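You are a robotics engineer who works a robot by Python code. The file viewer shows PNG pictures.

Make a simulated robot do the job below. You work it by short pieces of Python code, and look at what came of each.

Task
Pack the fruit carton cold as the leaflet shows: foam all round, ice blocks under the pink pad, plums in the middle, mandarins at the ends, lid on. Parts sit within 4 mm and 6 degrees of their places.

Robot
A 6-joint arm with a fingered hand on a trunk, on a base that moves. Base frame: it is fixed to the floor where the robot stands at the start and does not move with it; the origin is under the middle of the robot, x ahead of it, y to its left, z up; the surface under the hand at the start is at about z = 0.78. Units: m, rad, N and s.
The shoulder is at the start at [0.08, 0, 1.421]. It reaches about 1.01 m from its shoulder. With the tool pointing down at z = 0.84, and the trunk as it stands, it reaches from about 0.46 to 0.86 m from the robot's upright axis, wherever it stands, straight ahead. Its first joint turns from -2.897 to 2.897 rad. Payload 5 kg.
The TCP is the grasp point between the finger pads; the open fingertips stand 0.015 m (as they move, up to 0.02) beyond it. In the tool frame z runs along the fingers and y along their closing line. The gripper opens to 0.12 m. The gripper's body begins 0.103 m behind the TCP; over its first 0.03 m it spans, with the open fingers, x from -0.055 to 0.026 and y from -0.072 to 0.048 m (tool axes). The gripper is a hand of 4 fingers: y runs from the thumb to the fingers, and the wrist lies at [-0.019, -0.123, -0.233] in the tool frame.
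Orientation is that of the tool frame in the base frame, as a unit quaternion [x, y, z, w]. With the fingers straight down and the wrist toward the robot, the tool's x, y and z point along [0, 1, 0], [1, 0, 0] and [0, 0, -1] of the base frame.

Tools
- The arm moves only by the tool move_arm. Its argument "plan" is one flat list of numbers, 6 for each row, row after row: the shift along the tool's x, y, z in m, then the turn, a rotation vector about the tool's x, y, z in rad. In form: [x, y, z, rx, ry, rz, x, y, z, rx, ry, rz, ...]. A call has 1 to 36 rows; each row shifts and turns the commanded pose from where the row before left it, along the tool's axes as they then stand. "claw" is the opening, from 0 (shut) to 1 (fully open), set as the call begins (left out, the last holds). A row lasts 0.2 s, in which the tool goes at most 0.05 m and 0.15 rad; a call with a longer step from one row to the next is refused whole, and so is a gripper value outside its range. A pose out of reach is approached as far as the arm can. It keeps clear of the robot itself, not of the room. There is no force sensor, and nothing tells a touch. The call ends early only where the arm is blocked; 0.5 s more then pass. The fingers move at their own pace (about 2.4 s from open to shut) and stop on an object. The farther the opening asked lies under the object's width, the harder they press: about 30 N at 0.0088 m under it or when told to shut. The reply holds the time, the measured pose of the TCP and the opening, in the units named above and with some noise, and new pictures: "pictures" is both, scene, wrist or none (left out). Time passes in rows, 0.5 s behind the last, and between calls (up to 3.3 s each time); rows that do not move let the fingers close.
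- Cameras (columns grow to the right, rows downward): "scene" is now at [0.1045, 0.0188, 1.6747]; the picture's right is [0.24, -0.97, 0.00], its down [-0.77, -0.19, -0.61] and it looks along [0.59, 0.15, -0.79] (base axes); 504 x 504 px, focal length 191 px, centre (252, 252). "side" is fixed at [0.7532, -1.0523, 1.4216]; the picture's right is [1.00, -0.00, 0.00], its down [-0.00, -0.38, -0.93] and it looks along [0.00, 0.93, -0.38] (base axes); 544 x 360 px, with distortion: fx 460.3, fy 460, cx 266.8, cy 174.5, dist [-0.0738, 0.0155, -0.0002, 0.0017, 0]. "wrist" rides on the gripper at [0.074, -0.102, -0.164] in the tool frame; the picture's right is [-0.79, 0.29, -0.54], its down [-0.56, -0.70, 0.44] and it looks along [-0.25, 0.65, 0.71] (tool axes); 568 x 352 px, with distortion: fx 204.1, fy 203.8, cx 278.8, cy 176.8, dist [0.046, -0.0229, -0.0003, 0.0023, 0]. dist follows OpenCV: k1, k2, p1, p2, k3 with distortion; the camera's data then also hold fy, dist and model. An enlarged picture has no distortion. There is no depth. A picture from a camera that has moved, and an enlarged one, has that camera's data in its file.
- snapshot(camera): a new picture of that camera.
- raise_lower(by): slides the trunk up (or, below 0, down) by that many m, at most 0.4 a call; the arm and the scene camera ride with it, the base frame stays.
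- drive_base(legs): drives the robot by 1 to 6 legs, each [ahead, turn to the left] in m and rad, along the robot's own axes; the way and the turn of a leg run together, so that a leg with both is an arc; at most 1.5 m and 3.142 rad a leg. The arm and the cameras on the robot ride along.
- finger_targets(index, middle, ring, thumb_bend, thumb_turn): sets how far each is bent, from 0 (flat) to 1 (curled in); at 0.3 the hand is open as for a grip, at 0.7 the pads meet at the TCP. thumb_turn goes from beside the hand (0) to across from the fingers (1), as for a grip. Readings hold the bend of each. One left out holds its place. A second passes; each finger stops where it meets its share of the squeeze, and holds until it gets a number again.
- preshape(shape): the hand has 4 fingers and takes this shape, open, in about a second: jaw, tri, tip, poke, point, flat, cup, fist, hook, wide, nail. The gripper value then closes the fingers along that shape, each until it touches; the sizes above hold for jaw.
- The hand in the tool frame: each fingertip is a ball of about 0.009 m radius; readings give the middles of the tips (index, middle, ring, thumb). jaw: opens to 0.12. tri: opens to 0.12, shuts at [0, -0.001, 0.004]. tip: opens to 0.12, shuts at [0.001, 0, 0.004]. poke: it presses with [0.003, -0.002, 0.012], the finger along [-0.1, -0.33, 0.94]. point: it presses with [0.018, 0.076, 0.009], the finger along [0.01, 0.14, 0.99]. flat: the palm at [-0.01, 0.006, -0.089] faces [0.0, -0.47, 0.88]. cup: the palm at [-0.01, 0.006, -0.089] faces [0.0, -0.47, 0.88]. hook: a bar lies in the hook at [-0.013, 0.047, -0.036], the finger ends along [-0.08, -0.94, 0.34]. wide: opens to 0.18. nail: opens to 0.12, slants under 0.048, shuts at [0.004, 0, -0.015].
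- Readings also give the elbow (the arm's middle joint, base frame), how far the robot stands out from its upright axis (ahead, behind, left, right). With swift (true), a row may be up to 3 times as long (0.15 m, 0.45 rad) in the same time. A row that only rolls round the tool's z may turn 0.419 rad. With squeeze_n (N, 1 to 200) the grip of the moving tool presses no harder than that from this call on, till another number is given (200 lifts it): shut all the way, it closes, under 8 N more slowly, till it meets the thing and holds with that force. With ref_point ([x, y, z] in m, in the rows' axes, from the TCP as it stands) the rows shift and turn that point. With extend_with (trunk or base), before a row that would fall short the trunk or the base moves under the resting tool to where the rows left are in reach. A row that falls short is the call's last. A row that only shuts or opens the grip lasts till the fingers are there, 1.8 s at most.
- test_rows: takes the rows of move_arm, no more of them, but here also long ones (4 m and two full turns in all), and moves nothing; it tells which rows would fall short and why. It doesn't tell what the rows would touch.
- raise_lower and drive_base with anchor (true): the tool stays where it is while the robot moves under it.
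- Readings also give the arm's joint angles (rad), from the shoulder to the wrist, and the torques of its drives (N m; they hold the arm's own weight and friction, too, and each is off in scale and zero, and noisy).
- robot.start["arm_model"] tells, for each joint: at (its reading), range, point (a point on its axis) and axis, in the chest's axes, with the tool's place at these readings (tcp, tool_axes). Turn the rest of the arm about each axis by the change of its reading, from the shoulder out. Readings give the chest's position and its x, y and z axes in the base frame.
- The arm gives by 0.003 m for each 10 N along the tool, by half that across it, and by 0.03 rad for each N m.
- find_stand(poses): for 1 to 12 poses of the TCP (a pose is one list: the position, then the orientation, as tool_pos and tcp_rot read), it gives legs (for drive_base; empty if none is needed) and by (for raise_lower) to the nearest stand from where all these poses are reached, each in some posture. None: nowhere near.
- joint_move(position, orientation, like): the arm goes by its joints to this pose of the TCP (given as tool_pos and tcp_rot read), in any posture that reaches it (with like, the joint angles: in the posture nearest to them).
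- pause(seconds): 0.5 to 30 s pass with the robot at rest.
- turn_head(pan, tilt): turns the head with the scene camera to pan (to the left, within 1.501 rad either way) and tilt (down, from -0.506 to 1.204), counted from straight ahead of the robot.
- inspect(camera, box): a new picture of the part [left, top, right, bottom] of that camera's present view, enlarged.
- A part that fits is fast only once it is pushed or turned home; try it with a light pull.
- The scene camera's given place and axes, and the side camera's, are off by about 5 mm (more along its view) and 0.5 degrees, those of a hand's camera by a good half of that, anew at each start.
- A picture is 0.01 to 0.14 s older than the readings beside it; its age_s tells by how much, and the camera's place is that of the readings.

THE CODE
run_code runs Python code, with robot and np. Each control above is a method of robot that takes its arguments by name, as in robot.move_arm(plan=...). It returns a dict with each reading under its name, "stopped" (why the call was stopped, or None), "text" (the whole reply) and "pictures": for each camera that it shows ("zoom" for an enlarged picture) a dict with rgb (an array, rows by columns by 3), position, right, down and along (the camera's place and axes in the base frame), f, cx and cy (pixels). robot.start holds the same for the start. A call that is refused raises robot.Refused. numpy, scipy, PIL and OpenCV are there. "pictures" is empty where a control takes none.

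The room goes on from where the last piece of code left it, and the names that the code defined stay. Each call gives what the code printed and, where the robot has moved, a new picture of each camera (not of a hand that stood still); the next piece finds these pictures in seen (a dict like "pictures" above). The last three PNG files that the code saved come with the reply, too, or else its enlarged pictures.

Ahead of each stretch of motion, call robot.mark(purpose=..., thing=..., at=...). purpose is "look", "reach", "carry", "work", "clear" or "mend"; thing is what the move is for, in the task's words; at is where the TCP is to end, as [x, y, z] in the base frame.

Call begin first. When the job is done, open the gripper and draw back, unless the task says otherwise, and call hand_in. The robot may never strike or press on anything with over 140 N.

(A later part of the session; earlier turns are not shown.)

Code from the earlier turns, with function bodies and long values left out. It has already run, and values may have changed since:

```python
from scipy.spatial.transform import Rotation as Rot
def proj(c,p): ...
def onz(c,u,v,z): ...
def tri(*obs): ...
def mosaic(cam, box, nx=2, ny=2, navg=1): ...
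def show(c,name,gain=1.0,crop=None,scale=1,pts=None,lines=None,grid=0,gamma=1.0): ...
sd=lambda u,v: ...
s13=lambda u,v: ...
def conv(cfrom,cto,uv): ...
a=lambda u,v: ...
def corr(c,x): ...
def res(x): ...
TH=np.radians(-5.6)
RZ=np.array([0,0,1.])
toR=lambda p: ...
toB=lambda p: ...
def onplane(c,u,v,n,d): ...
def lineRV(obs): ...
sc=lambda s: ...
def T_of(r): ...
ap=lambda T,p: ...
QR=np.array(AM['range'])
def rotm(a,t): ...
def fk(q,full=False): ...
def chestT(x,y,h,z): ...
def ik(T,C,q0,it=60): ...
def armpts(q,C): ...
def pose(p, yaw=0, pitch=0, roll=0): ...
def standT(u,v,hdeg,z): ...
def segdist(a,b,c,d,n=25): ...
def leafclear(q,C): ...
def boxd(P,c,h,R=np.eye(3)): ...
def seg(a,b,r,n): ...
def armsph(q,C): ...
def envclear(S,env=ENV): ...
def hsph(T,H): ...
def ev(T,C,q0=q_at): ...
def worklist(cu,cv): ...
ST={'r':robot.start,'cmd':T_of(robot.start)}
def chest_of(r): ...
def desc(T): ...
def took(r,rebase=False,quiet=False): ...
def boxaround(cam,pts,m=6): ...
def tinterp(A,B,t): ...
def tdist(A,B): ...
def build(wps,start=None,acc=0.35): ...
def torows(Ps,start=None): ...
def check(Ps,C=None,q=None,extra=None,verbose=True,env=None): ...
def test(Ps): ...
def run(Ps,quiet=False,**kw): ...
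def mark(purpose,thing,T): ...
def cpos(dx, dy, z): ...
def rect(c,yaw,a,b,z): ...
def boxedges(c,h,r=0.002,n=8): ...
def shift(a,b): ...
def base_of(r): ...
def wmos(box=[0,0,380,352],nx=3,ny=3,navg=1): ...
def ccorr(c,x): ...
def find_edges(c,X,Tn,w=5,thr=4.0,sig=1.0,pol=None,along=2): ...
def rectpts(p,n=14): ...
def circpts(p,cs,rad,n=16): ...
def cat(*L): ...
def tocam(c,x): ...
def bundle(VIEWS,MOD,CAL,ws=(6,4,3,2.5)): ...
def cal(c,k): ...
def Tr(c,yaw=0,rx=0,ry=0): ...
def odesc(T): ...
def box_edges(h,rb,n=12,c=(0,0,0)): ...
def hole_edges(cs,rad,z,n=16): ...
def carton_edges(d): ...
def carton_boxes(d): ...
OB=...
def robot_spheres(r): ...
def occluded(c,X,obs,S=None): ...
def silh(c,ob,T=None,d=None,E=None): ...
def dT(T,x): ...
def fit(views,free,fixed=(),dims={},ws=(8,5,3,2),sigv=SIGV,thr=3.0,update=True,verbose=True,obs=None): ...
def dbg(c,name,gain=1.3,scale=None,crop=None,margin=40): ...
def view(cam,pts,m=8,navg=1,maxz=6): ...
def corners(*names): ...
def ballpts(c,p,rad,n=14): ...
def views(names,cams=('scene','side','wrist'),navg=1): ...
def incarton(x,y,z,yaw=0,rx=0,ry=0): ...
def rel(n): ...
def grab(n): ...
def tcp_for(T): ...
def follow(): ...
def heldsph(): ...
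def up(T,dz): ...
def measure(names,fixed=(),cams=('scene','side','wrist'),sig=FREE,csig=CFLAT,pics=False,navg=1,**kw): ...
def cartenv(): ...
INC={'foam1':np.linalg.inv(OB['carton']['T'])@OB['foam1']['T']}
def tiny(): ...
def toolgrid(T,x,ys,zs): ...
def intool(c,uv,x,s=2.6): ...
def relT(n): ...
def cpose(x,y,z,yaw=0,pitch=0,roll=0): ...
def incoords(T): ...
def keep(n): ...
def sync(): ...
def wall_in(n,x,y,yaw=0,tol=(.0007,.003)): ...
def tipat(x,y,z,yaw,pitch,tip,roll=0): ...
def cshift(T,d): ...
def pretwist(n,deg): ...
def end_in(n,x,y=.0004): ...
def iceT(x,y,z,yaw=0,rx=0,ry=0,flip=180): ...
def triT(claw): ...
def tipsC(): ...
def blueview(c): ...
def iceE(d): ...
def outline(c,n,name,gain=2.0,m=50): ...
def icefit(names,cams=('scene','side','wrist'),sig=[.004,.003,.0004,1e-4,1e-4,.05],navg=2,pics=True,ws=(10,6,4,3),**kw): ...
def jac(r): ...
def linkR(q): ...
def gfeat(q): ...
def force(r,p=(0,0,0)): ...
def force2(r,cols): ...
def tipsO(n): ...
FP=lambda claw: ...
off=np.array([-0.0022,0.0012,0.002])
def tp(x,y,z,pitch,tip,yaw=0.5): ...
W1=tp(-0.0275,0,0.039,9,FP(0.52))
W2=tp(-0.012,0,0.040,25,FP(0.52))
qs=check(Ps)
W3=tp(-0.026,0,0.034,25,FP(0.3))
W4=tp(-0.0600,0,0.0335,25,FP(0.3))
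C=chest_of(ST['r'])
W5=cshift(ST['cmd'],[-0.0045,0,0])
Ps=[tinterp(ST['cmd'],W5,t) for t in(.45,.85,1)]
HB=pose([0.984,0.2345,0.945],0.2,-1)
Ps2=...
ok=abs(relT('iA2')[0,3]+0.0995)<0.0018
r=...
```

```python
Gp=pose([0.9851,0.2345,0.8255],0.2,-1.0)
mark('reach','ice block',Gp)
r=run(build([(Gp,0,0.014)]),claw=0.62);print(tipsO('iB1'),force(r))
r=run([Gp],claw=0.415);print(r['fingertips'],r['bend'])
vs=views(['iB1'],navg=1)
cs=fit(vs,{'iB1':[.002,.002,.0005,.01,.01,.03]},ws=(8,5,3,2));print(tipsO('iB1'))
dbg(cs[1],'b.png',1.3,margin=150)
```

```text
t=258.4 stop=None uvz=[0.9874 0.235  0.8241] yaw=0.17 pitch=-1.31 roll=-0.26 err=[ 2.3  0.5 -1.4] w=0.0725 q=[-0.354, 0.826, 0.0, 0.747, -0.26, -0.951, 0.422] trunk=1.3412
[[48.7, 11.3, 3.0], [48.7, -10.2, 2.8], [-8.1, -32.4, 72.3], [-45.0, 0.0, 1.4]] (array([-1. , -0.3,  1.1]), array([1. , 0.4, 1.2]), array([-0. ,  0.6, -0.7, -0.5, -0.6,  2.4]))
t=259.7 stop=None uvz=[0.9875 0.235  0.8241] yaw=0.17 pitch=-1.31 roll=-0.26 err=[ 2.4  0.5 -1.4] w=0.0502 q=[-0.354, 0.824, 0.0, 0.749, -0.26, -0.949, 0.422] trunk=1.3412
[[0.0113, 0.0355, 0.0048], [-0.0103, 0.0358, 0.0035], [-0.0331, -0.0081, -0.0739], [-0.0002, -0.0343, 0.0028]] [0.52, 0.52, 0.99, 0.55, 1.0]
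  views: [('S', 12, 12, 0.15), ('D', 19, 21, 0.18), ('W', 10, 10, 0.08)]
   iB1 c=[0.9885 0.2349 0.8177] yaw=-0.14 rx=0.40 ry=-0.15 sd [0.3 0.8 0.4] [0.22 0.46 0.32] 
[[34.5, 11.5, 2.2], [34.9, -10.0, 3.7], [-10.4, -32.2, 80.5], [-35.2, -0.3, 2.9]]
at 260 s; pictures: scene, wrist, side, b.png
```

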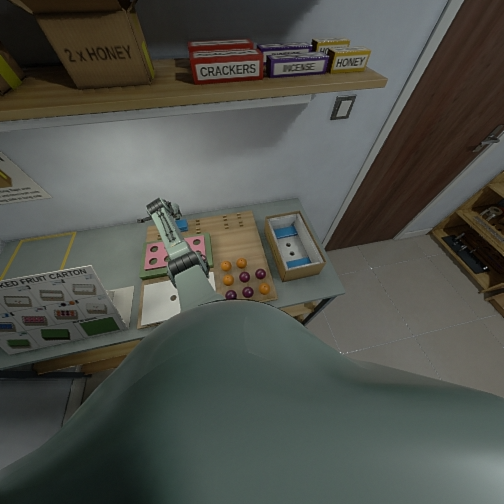

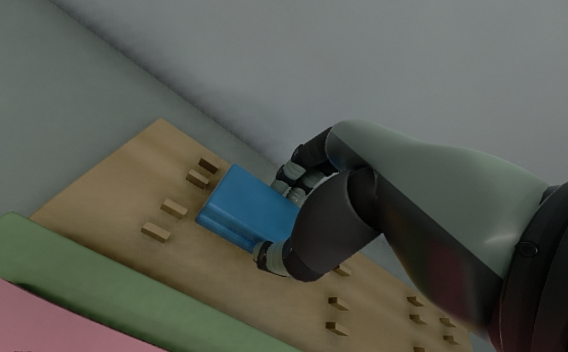

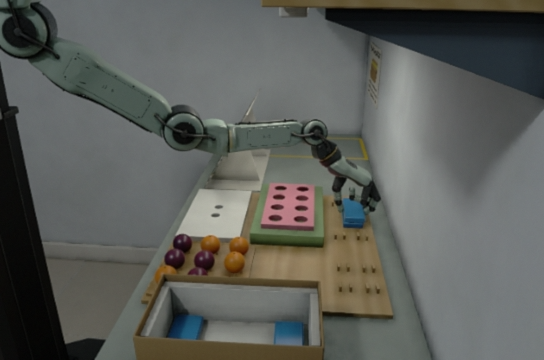

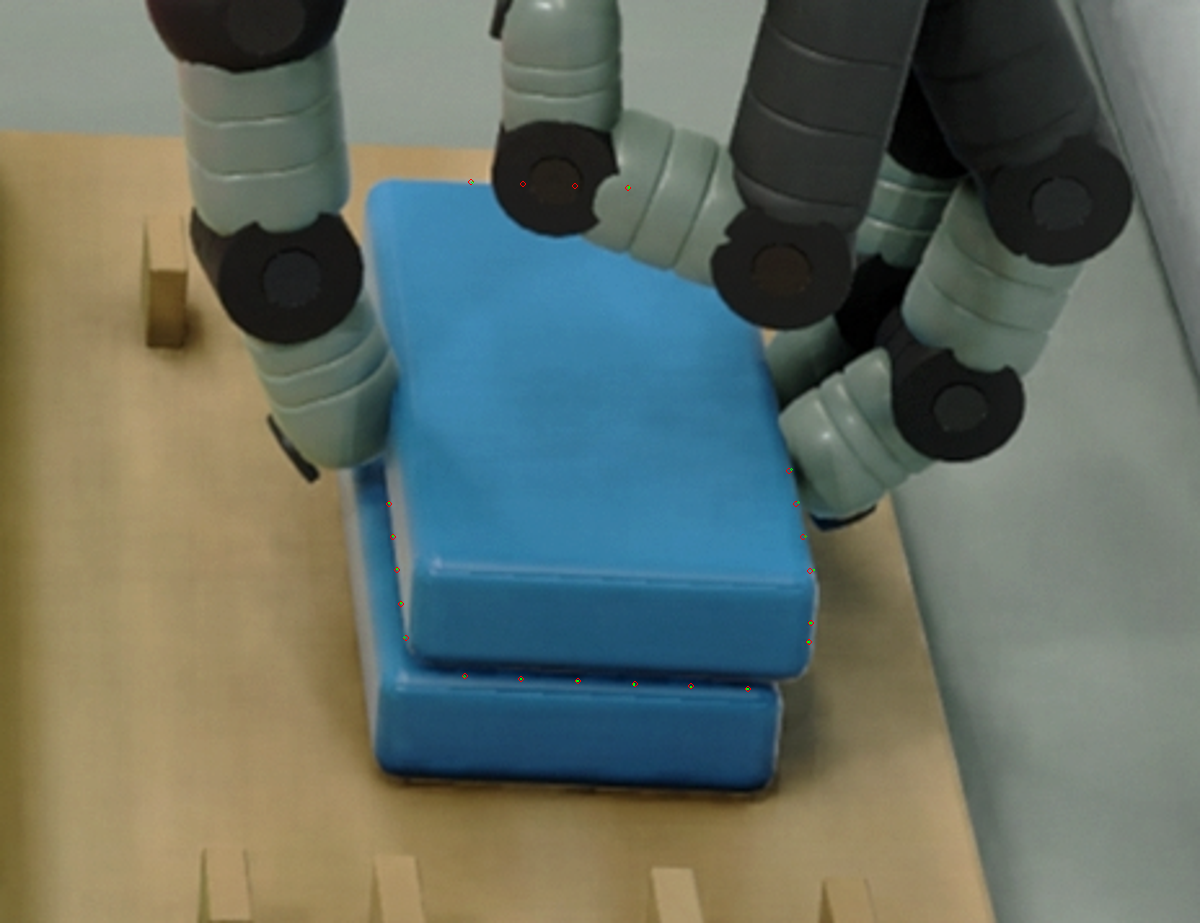

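```python
grab('iB1')
Hh=tcp_for(iceT(-0.010,0,0.134,flip=0));print(desc(Hh))
Ps=build([(pose([0.975,0.225,0.905],0,-1),0.04,0.035),(pose([0.80,-0.12,0.965],0.5,-1),0.12,0.046),(up(Hh,0.03),0.025,0.046),(Hh,0,0.03)])
qs=check(Ps,extra=heldsph());print([round(float(toR(T[:3,3])[2]),3) for T in Ps])
Dn=tcp_for(iceT(-0.012,0,0.028,flip=0))
mark('carry','ice block',Dn)
r=run(Ps);follow();print(r['fingertips'])
cs=measure(['iB1'],pics=False,sig=[.003,.003,.003,.05,.05,.03]);dbg(cs[1],'b.png')
print(tipsO('iB1'))
```

```text
uvz=[ 0.7173 -0.3225  0.9216] yaw=1.65 pitch=-0.84 roll=-0.40
rows=19 ikerr=0.0000 elbow=[0.80,1.96] wrist=-1.75 j7=[-0.61,0.41] sh=0.39 {'wall': 0.062, 'table': 0.036, 'parts': -0.026, 'cw1': 0.078, 'cw2': 0.024, 'cw3': 0.024}
[0.836, 0.858, 0.89, 0.911, 0.917, 0.924, 0.931, 0.938, 0.944, 0.951, 0.956, 0.959, 0.96, 0.959, 0.957, 0.954, 0.949, 0.931, 0.922]
t=264.0 stop=None uvz=[ 0.7159 -0.3224  0.9228] yaw=1.31 pitch=-1.00 roll=-0.77 err=[-1.4  0.2  1.2] w=0.0523 q=[0.738, 0.4, 0.0, 1.815, 0.442, -1.684, -0.607] trunk=1.3412
[[0.0107, 0.0351, 0.0041], [-0.0105, 0.0354, 0.0044], [-0.0333, -0.0056, -0.0762], [-0.0003, -0.036, 0.004]]
  views: [('S', 77, 79, 0.25), ('D', 82, 126, 0.18), ('W', 37, 57, 0.06)]
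   iB1 c=[ 0.7163 -0.3219  0.9162] yaw=1.30 rx=-1.15 ry=-0.15 sd [0.2 0.4 0.4] [0.49 0.77 0.28] 
   carton c=[ 0.7306 -0.322   0.7798] yaw=1.34 rx=0.00 ry=0.00 sd [0.1 0.3 0.2] [0.   0.   0.05] 
   rel iB1 xyz(mm)=[-14.3   0.4 136.4] yaw=-0.04 rx=-1.15 ry=-0.15
[[34.7, 10.1, 3.0], [35.0, -11.1, 2.6], [-7.2, -34.4, 82.4], [-36.4, -0.9, 2.0]]
at 264 s; pictures: scene, wrist, side, b.png
```

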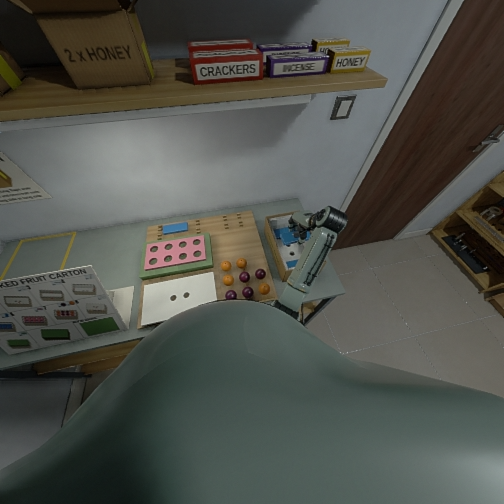

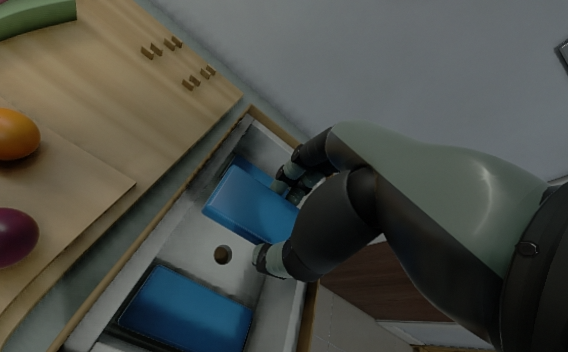

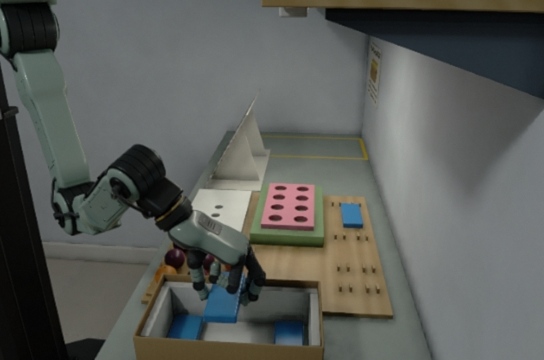

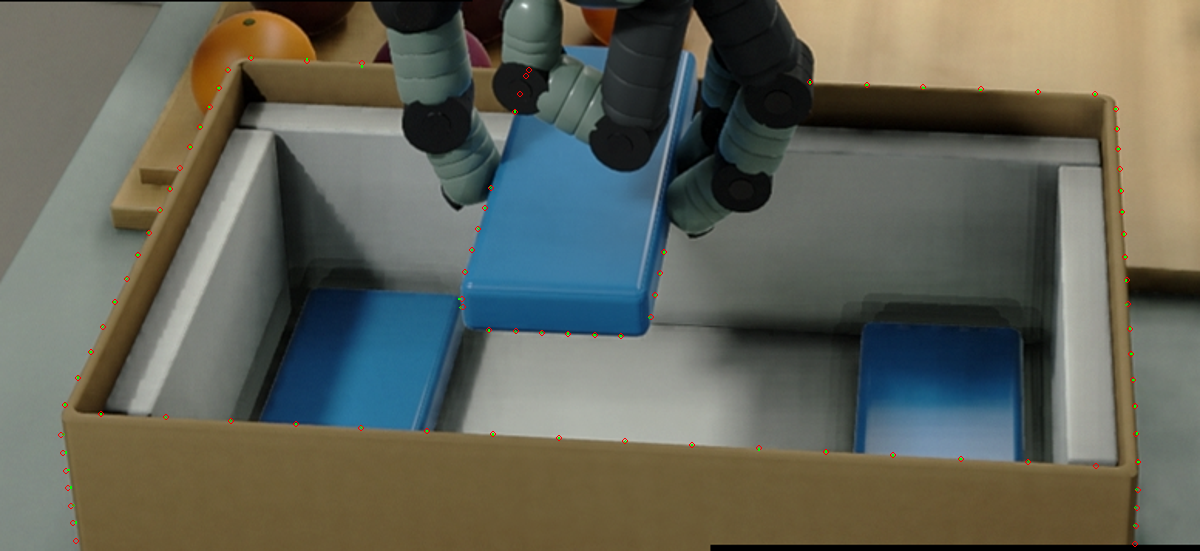

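```python
sync();grab('iB1');M=relT('iB1')
Dn=cshift(ST['cmd'],[-0.0135-M[0,3],0.0002-M[1,3],0.0290-M[2,3]])
mark('carry','ice block',Dn)
r=run(build([(up(Dn,0.012),0.005,0.035),(Dn,0,0.01)]));follow()
print(rel('iB1'),tipsC(),force(r))
ST['held']=None
off=OB['carton']['T'][:3,:3].T@(T_of(r)[:3,3]-ST['cmd'][:3,3]);print(off)
x0=np.mean([t[0] for t in tipsC()[:2]])/1000+0.0065
def tp(x,y,z,pitch,tip,yaw=0.3): return tipat(x-off[0],y-off[1],z-off[2],yaw,pitch,tip)
W1=tp(x0+0.0005,0,0.034,9,FP(0.52));W2=tp(x0+0.001,0,0.0338,18,FP(0.52));W4=tp(0.0030,0,0.0335,18,FP(0.52))
Ps=[ST['cmd']]+build([(W1,0.01,0.03),(W2,0,0.03)])+build([(W4,0,0.007)],start=W2,acc=0.05);qs=check(Ps)
mark('work','ice block',W4)
r=run(Ps,claw=0.52);print(tipsC(),r['fingertips'])
OB['iB1']['T']=iceT(-0.032,0,0.028,flip=0)
cs=icefit(['iB1','iA2'],sig=[.003,.002,.0004,1e-4,1e-4,.04],ws=(8,5,4,3))
```

```text
t=265.7 stop=None uvz=[ 0.7179 -0.3218  0.8154] yaw=1.31 pitch=-1.00 roll=-0.77 err=[-0.1  0.9  1.3] w=0.0504 q=[0.737, 0.298, 0.0, 1.63, 0.443, -1.426, -0.73] trunk=1.3412
xyz(mm)=[-13.5   0.2  29. ] yaw=-0.04 rx=-1.15 ry=-0.15 [[22.5, 11.1, 31.9], [22.6, -11.5, 31.4], [-18.8, -31.5, 112.6], [-47.9, -0.0, 31.2]] (array([-0.3,  0.2, -0.8]), array([0.8, 0.4, 1.1]), array([ 0.6,  0. , -0.5,  0.4, -0. , -0.6]))
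[-0.0001  0.0009  0.0013]
rows=12 ikerr=0.0000 elbow=[1.44,1.62] wrist=-1.71 j7=[-0.73,-0.62] sh=0.30 {'cw0': 0.062, 'cw2': 0.035, 'cw3': 0.065}
t=269.4 stop=None uvz=[ 0.6976 -0.3234  0.8312] yaw=1.30 pitch=17.90 roll=-0.18 err=[-0.6  0.5  2.3] w=0.0632 q=[0.66, 0.443, 0.0, 1.538, 0.209, -1.714, -0.637] trunk=1.3412
[[3.9, 10.1, 34.0], [3.2, -12.9, 34.8], [-21.7, -33.4, 114.4], [-74.1, -0.7, 60.0]] [[0.0108, 0.0405, 0.0051], [-0.0122, 0.0396, 0.0047], [-0.033, -0.0086, -0.0634], [-0.0001, -0.0417, 0.0044]]
  views: [('S', 17, 18, 0.77), ('D', 46, 48, 0.29), ('W', 88, 95, 0.16)]
   iB1 c=[ 0.6974 -0.3223  0.8079] yaw=0.32 rx=0.00 ry=0.00 sd [0.2 0.7 0.3] [0.01 0.01 0.41] 
   iA2 c=[ 0.6305 -0.3225  0.8071] yaw=-178.93 rx=-0.00 ry=-0.00 sd [0.1 0.3 0.2] [0.01 0.01 0.13] 
   carton c=[ 0.7305 -0.3217  0.7797] yaw=1.31 rx=0.00 ry=0.00
   rel iB1 xyz(mm)=[-33.1   0.2  28.2] yaw=-0.99 rx=0.00 ry=0.00
   rel iA2 xyz(mm)=[-100.     1.5   27.4] yaw=179.76 rx=0.00 ry=0.00
at 269 s; pictures: scene, wrist, side, a.png, b.png, c.png
```

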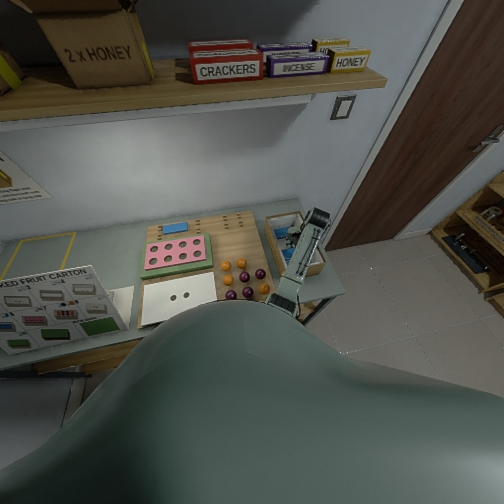

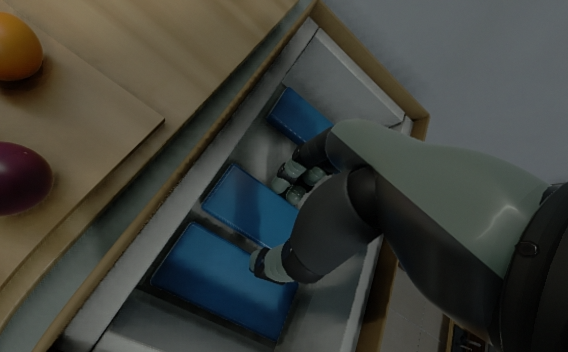

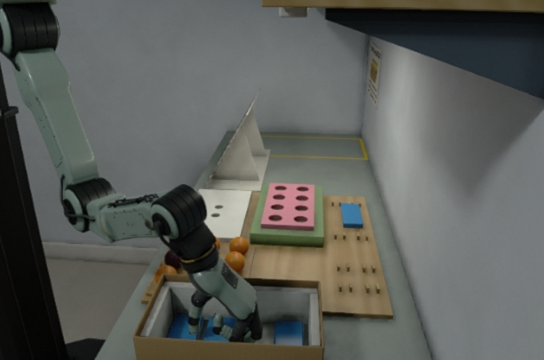

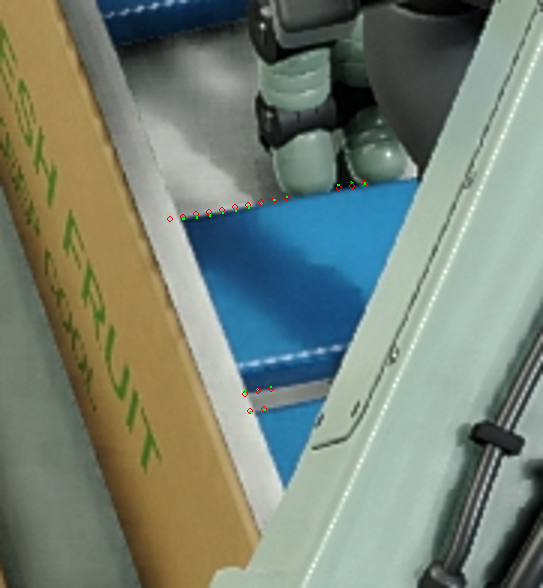

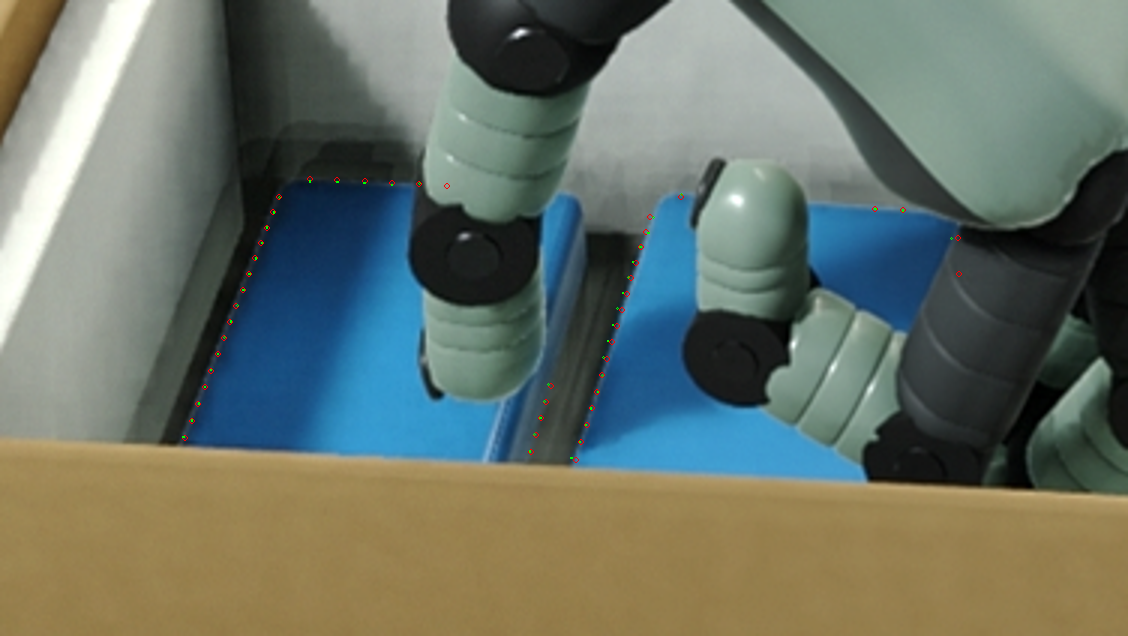

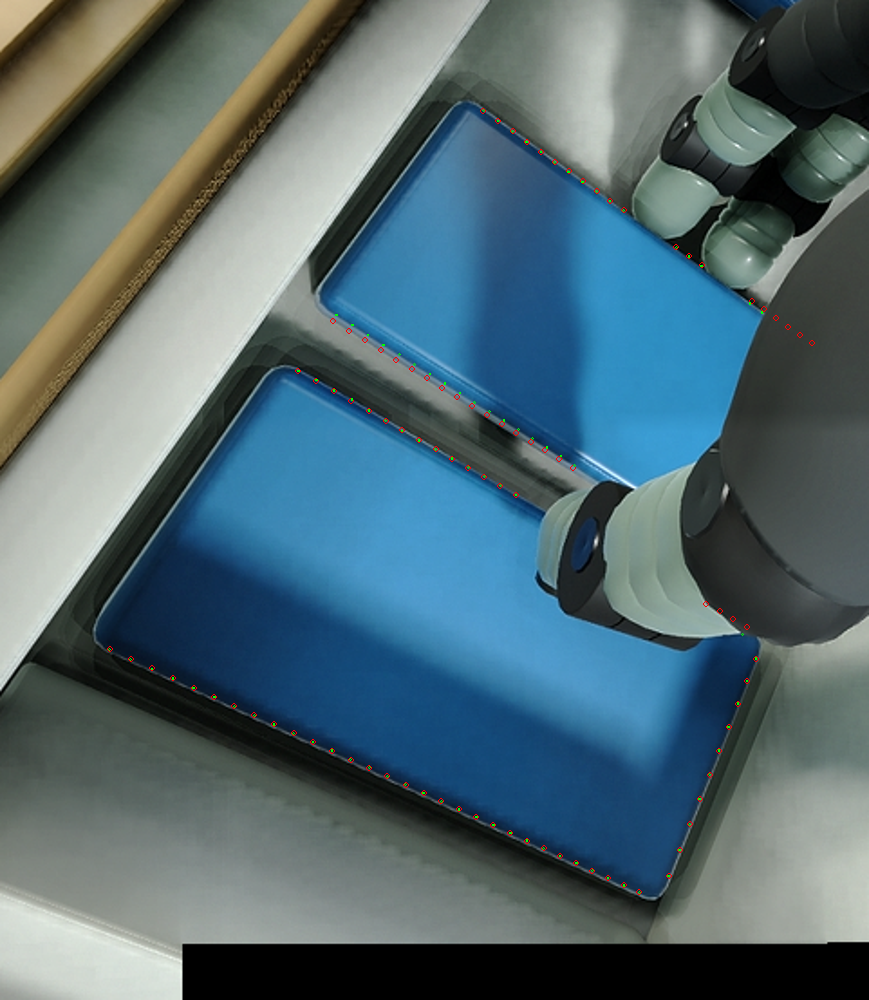

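```python
keep('iB1');keep('iA2')
vs=views(['iB2'],cams=('scene','side'),navg=2)
cs=fit(vs,{'iB2':[.003,.002,.0003,1e-4,1e-4,.02]},ws=(8,5,3,2))
c=toR(OB['iB2']['T'][:3,3]);yw=Rot.from_matrix(rotm(RZ,-TH)@OB['iB2']['T'][:3,:3]).as_euler('ZXY',degrees=True)[0]
Gp=pose([c[0]-0.0015,c[1]-0.0005,0.8098],yw,-1.0)
Ps=build([(cshift(ST['cmd'],[0.008,0,0.014]),0.008,0.02),(cpose(-0.005,0.0,0.165,0,9),0.045,0.046),(pose([0.87,0.0,0.96],0,0),0.1,0.046),(up(Gp,0.09),0.05,0.046),(Gp,0,0.025)])
check(Ps)
mark('reach','ice block',Gp)
r=run(Ps,claw=0.62);print(tipsO('iB2'),force(r));tiny()
```

```text
views: [('S', 40, 40, 0.27), ('D', 33, 40, 0.24)]
   iB2 c=[0.9849 0.2359 0.7993] yaw=0.14 rx=0.00 ry=-0.00 sd [0.1 0.7 0.3] [0.01 0.01 0.17] 
rows=21 ikerr=0.0000 elbow=[0.70,1.85] wrist=-1.84 j7=[-0.63,0.44] sh=0.46 {'wall': 0.062, 'parts': 0.039, 'cw2': 0.039, 'cw3': 0.069}
t=274.1 stop=None uvz=[0.9833 0.2348 0.8118] yaw=-0.24 pitch=-1.30 roll=-0.10 err=[-0.1 -0.7  2. ] w=0.0752 q=[-0.358, 0.826, 0.0, 0.703, -0.272, -0.911, 0.447] trunk=1.3412
[[44.1, 9.3, 8.4], [44.5, -12.5, 8.2], [-11.9, -34.0, 75.8], [-48.3, -0.6, 7.9]] (array([0.5, 0.3, 0.8]), array([1.1, 0.4, 1.3]), array([ 0.2,  0.6, -0.6,  0.3,  0. , -0.3]))
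at 274 s; pictures: scene, wrist, side, z.png
```

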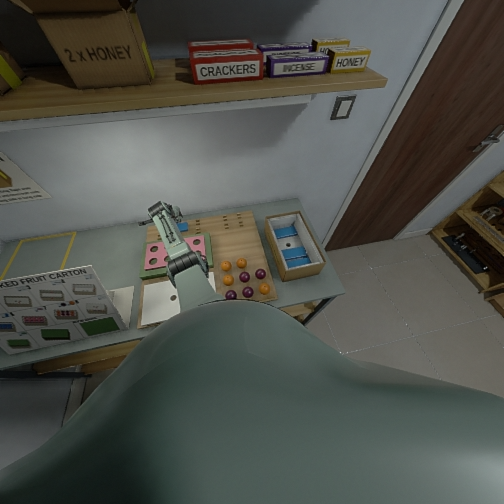

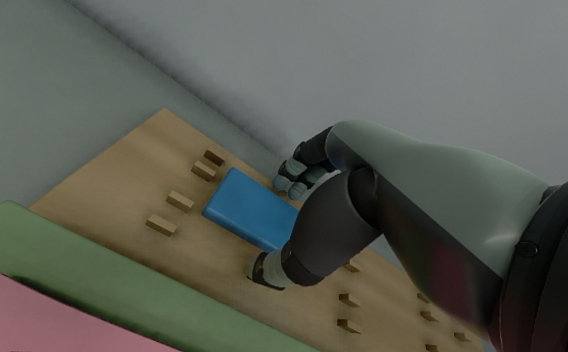

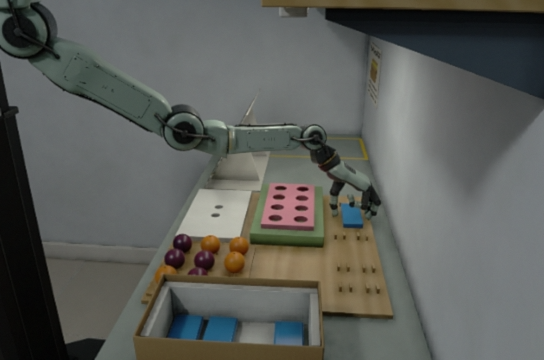

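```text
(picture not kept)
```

```python
Gp=ST['cmd'].copy();Gp[:3,3]+=toB([0.0015,0.0008,-0.0036])
r=run([Gp]);print(tipsO('iB2'))
r=run([Gp],claw=0.415);print(r['fingertips'],r['bend'])
vs=views(['iB2'],navg=1)
cs=fit(vs,{'iB2':[.002,.002,.0005,.01,.01,.03]},ws=(8,5,3,2));tt=tipsO('iB2');print(tt)
dbg(cs[1],'b.png',1.3,margin=150)
```

```text
t=274.7 stop=None uvz=[0.9857 0.235  0.8081] yaw=-0.08 pitch=-1.14 roll=-0.11 err=[ 0.8 -1.2  1.9] w=0.0756 q=[-0.358, 0.841, 0.0, 0.663, -0.276, -0.89, 0.454] trunk=1.3412
[[46.5, 9.7, 4.6], [46.9, -12.1, 4.4], [-9.2, -33.8, 72.1], [-48.0, -0.4, 4.0]]
t=276.2 stop=None uvz=[0.9852 0.2352 0.808 ] yaw=-0.07 pitch=-1.06 roll=-0.19 err=[ 0.2 -1.1  1.8] w=0.0502 q=[-0.358, 0.841, 0.0, 0.663, -0.274, -0.892, 0.454] trunk=1.3412
[[0.0102, 0.0331, 0.0052], [-0.0114, 0.0331, 0.0038], [-0.033, -0.0082, -0.0711], [-0.0002, -0.0372, 0.0027]] [0.54, 0.54, 0.98, 0.54, 1.0]
  views: [('S', 12, 12, 0.13), ('D', 21, 22, 0.35), ('W', 12, 13, 0.1)]
   iB2 c=[0.9851 0.2358 0.7992] yaw=-0.27 rx=0.37 ry=-0.17 sd [0.3 0.6 0.3] [0.25 0.47 0.35] 
[[33.3, 9.7, 4.0], [33.3, -11.9, 5.6], [-9.1, -33.0, 80.0], [-37.0, -1.0, 5.5]]
at 276 s; pictures: scene, wrist, side, b.png
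```

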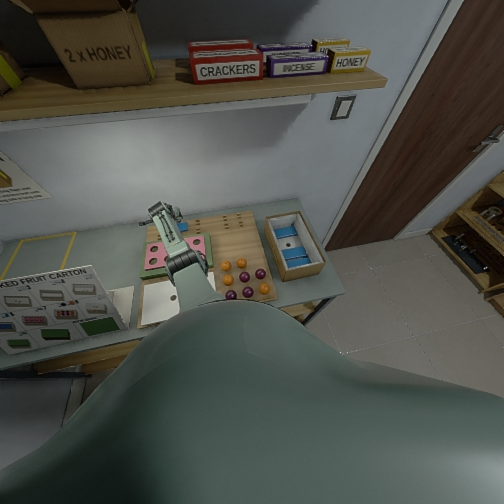

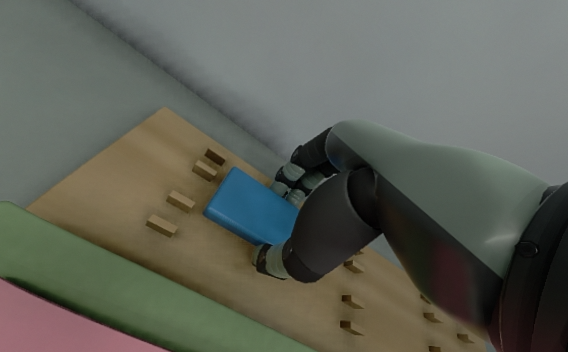

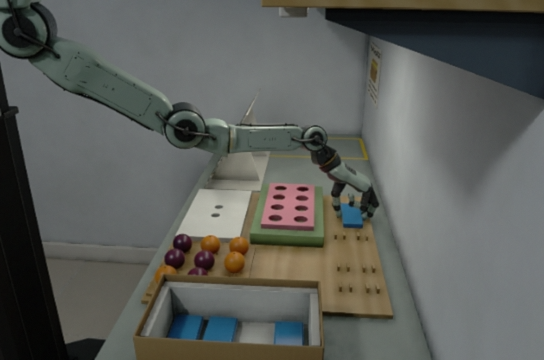

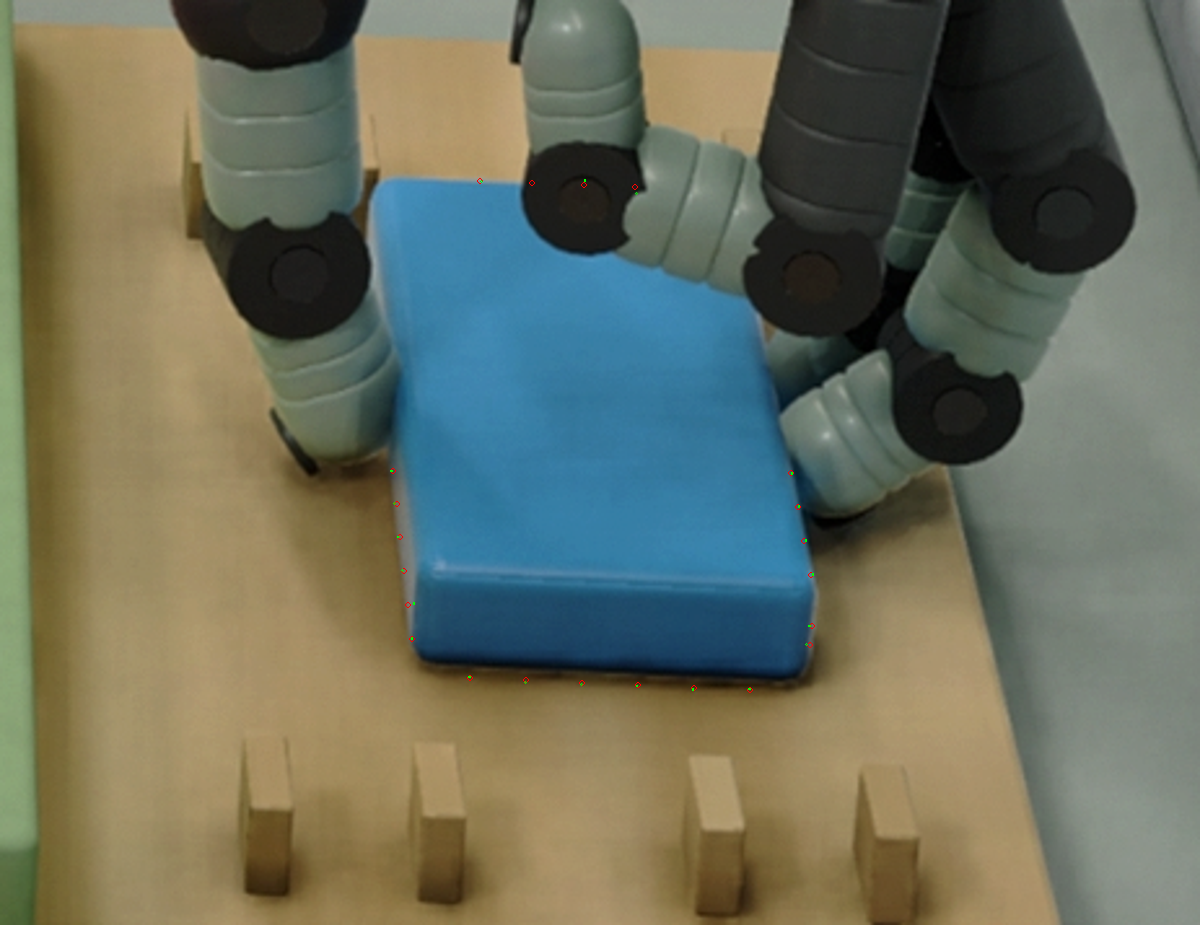

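```python
grab('iB2')
Hh=tcp_for(iceT(0.036,0,0.134,flip=0));print(desc(Hh))
Ps=build([(pose([0.978,0.228,0.90],0,-1),0.04,0.035),(pose([0.83,-0.12,0.965],0.5,-1),0.12,0.046),(up(Hh,0.03),0.025,0.046),(Hh,0,0.03)])
qs=check(Ps,extra=heldsph())
Dn=tcp_for(iceT(0.033,0,0.045,flip=0))
mark('carry','ice block',Dn)
r=run(Ps);follow();print(r['fingertips'])
cs=measure(['iB2'],pics=False,sig=[.003,.003,.003,.05,.05,.03]);dbg(cs[1],'b.png')
print(tipsO('iB2'))
```

```text
uvz=[ 0.7664 -0.3205  0.9206] yaw=1.72 pitch=-0.83 roll=-0.36
rows=19 ikerr=0.0000 elbow=[0.72,1.85] wrist=-1.69 j7=[-0.58,0.43] sh=0.45 {'wall': 0.061, 'table': 0.018, 'parts': -0.026, 'cw1': 0.058, 'cw2': 0.024, 'cw3': 0.024}
t=280.7 stop=None uvz=[ 0.7654 -0.3189  0.9235] yaw=1.72 pitch=-0.75 roll=-0.70 err=[-1.   1.5  2.9] w=0.0505 q=[0.67, 0.476, 0.0, 1.684, 0.403, -1.62, -0.583] trunk=1.3412
[[0.0113, 0.0337, 0.0046], [-0.0118, 0.0339, 0.0048], [-0.0329, -0.007, -0.0727], [-0.0003, -0.0382, 0.0046]]
  views: [('S', 95, 96, 0.29), ('D', 76, 120, 0.25), ('W', 34, 60, 0.1)]
   iB2 c=[ 0.7628 -0.32    0.915 ] yaw=1.55 rx=-0.66 ry=0.47 sd [0.2 0.4 0.3] [0.41 0.76 0.22] 
   carton c=[ 0.7306 -0.3216  0.7797] yaw=1.32 rx=0.00 ry=0.00 sd [0.1 0.3 0.2] [0.   0.   0.05] 
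   rel iB2 xyz(mm)=[ 32.3   0.9 135.3] yaw=0.23 rx=-0.66 ry=0.47
[[36.3, 12.3, 4.6], [36.6, -10.8, 4.5], [-5.9, -32.0, 81.1], [-35.6, 0.5, 3.1]]
at 281 s; pictures: scene, wrist, side, b.png
```

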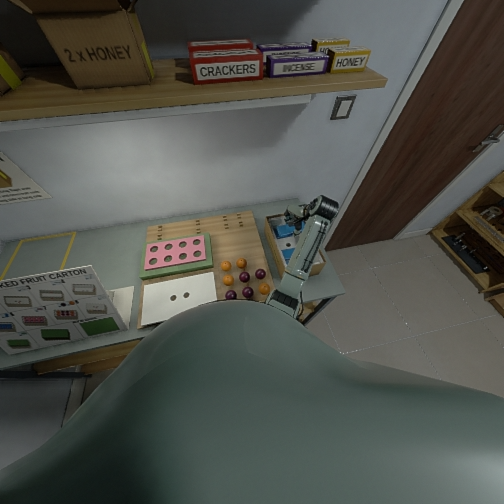

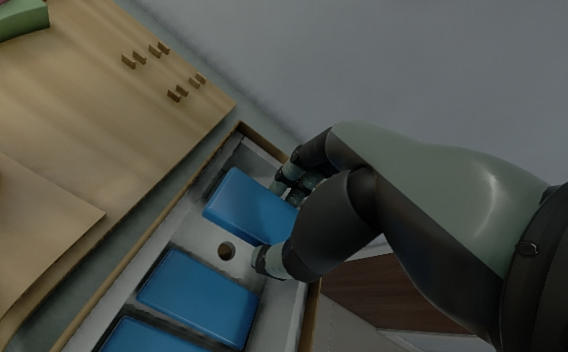

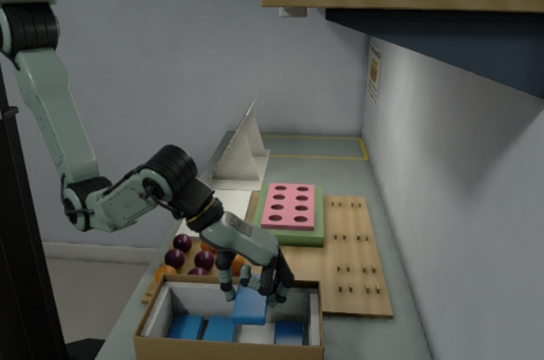

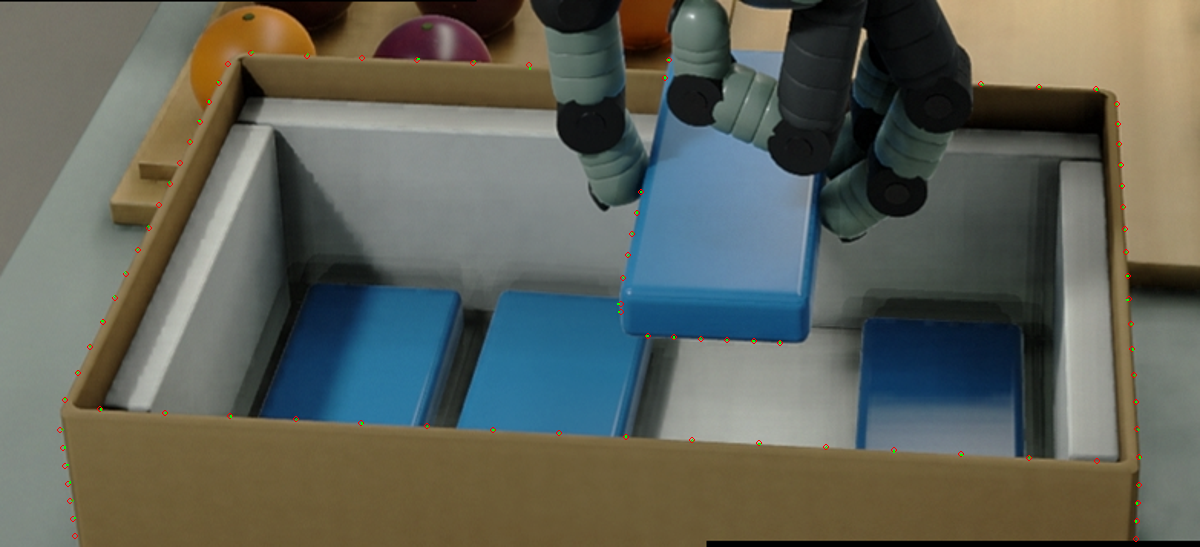

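```python
sync();grab('iB2');M=relT('iB2')
Dn=cshift(ST['cmd'],[0.0322-M[0,3],0.0000-M[1,3],0.0470-M[2,3]])
mark('carry','ice block',Dn)
r=run(build([(up(Dn,0.012),0.005,0.035),(Dn,0,0.01)]));follow()
print(rel('iB2'),tipsC(),force(r))
cs=icefit(['iB2'],sig=[.002,.001,.001,.01,.01,.02],ws=(6,4,3),pics=False)
show(cs[1],'b.png',1.5,scale=1.3);outline(cs[2],'iB2','c.png',1.6,m=150)
```

```text
t=282.2 stop=None uvz=[ 0.7656 -0.3206  0.834 ] yaw=1.72 pitch=-0.75 roll=-0.70 err=[-0.7  0.8  1.7] w=0.05 q=[0.67, 0.401, 0.0, 1.531, 0.41, -1.408, -0.674] trunk=1.3412
xyz(mm)=[32.2  0.  47. ] yaw=0.23 rx=-0.66 ry=0.47 [[69.0, 10.6, 49.4], [68.9, -11.3, 49.7], [26.8, -32.8, 125.6], [-3.1, -0.4, 49.2]] (array([-0.4, -0.4, -0.1]), array([0.8, 0.4, 1.1]), array([-1.4,  1.9, -0.5, -0.8, -0.5,  0.2]))
  views: [('S', 23, 27, 0.9), ('D', 11, 11, 1.44), ('W', 27, 38, 0.47)]
   iB2 c=[ 0.7637 -0.3211  0.8256] yaw=1.09 rx=-1.13 ry=0.76 sd [0.4 1.  0.5] [0.52 0.53 0.51] 
   carton c=[ 0.7306 -0.3219  0.7798] yaw=1.32 rx=0.00 ry=0.00
   rel iB2 xyz(mm)=[33.2  0.  45.7] yaw=-0.23 rx=-1.13 ry=0.76
at 282 s; pictures: scene, wrist, side, b.png, c.png
```

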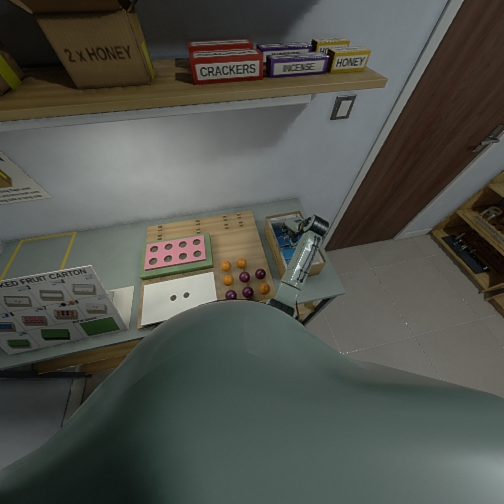

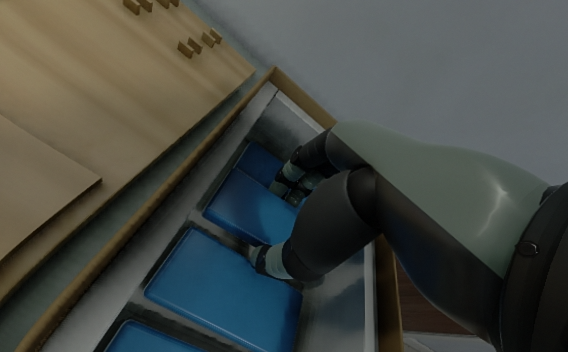

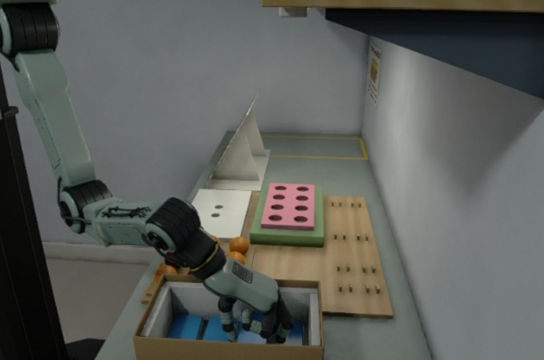

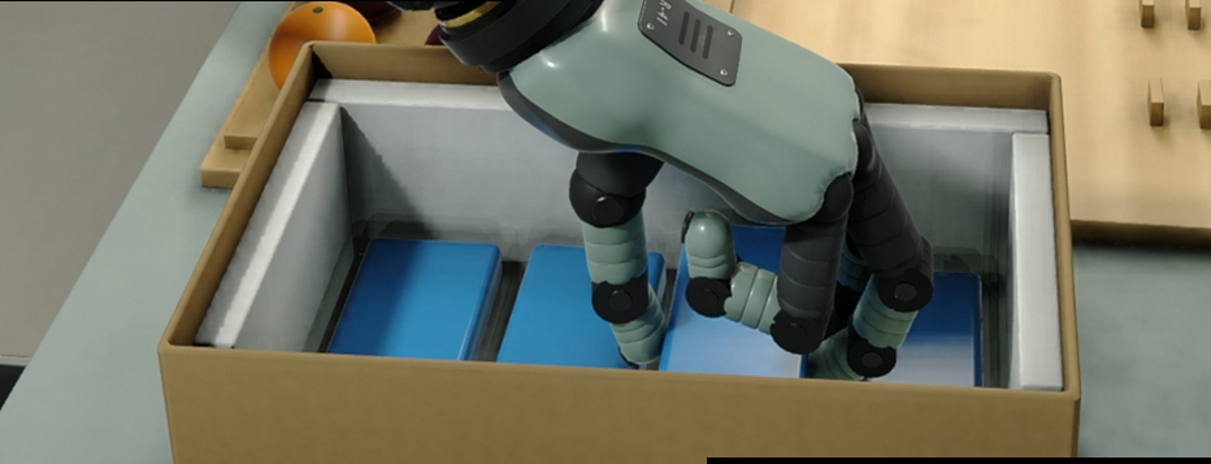

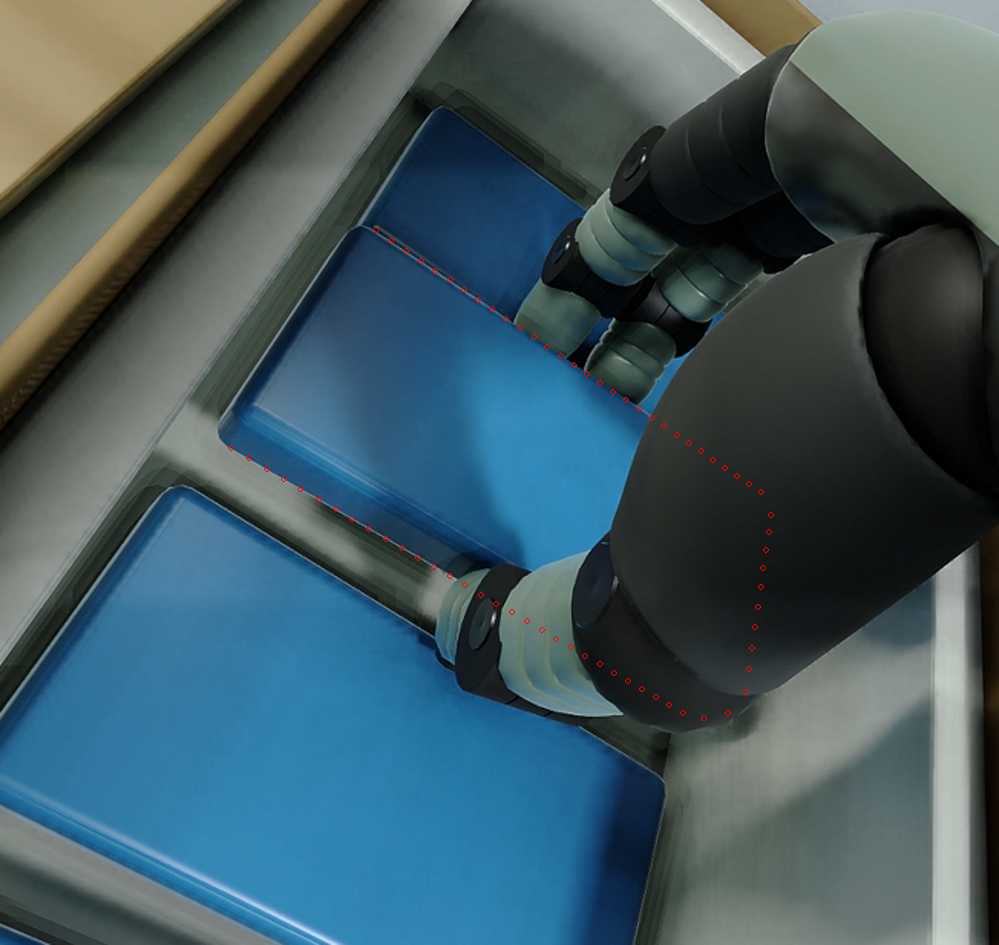

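```python
U=cpose(0.03,0.012,0.150,0,0)
mark('clear','ice block',U)
Ps=[up(ST['cmd'],0.001),up(ST['cmd'],0.003)];Ps+=build([(up(ST['cmd'],0.05),0.02,0.04),(U,0,0.046)],start=Ps[-1])
r=run(Ps,claw=0.51);ST['held']=None
OB['iB2']['T']=iceT(0.033,0,0.028,flip=0)
for n in('iA1','iA2','iB1'):INC.pop(n)
cs=icefit(['iA1','iB2','iB1','iA2'],sig=[.003,.002,.0003,1e-4,1e-4,.04],ws=(8,5,4,3))
```

```text
t=285.0 stop=None uvz=[ 0.7588 -0.3095  0.9329] yaw=1.14 pitch=-0.17 roll=-0.16 err=[-1.5 -0.3  3.1] w=0.061 q=[0.661, 0.468, 0.0, 1.733, 0.396, -1.663, -0.548] trunk=1.3412
  views: [('S', 84, 87, 0.65), ('D', 132, 145, 0.26), ('W', 241, 284, 0.29)]
   iA1 c=[ 0.829  -0.3232  0.808 ] yaw=-177.83 rx=-0.00 ry=-0.00 sd [0.1 0.2 0.2] [0.01 0.01 0.21] 
   iB2 c=[ 0.7642 -0.3231  0.8083] yaw=0.85 rx=0.00 ry=0.00 sd [0.1 0.2 0.2] [0.01 0.01 0.17] 
   iB1 c=[ 0.698 -0.322  0.808] yaw=-0.52 rx=0.00 ry=0.00 sd [0.1 0.2 0.2] [0.01 0.01 0.12] 
   iA2 c=[ 0.6306 -0.3239  0.8075] yaw=-179.09 rx=-0.00 ry=-0.00 sd [0.3 0.1 0.2] [0.01 0.01 0.38] 
   carton c=[ 0.7306 -0.322   0.7799] yaw=1.31 rx=0.00 ry=0.00
   rel iA1 xyz(mm)=[98.4 -3.5 28.1] yaw=-179.14 rx=-0.00 ry=-0.00
   rel iB2 xyz(mm)=[33.5 -1.9 28.4] yaw=-0.46 rx=0.00 ry=-0.00
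   rel iB1 xyz(mm)=[-32.6   0.7  28.1] yaw=-1.83 rx=0.00 ry=-0.00
   rel iA2 xyz(mm)=[-100.     0.3   27.6] yaw=179.60 rx=-0.00 ry=0.00
at 285 s; pictures: scene, wrist, side, a.png, b.png, c.png
```

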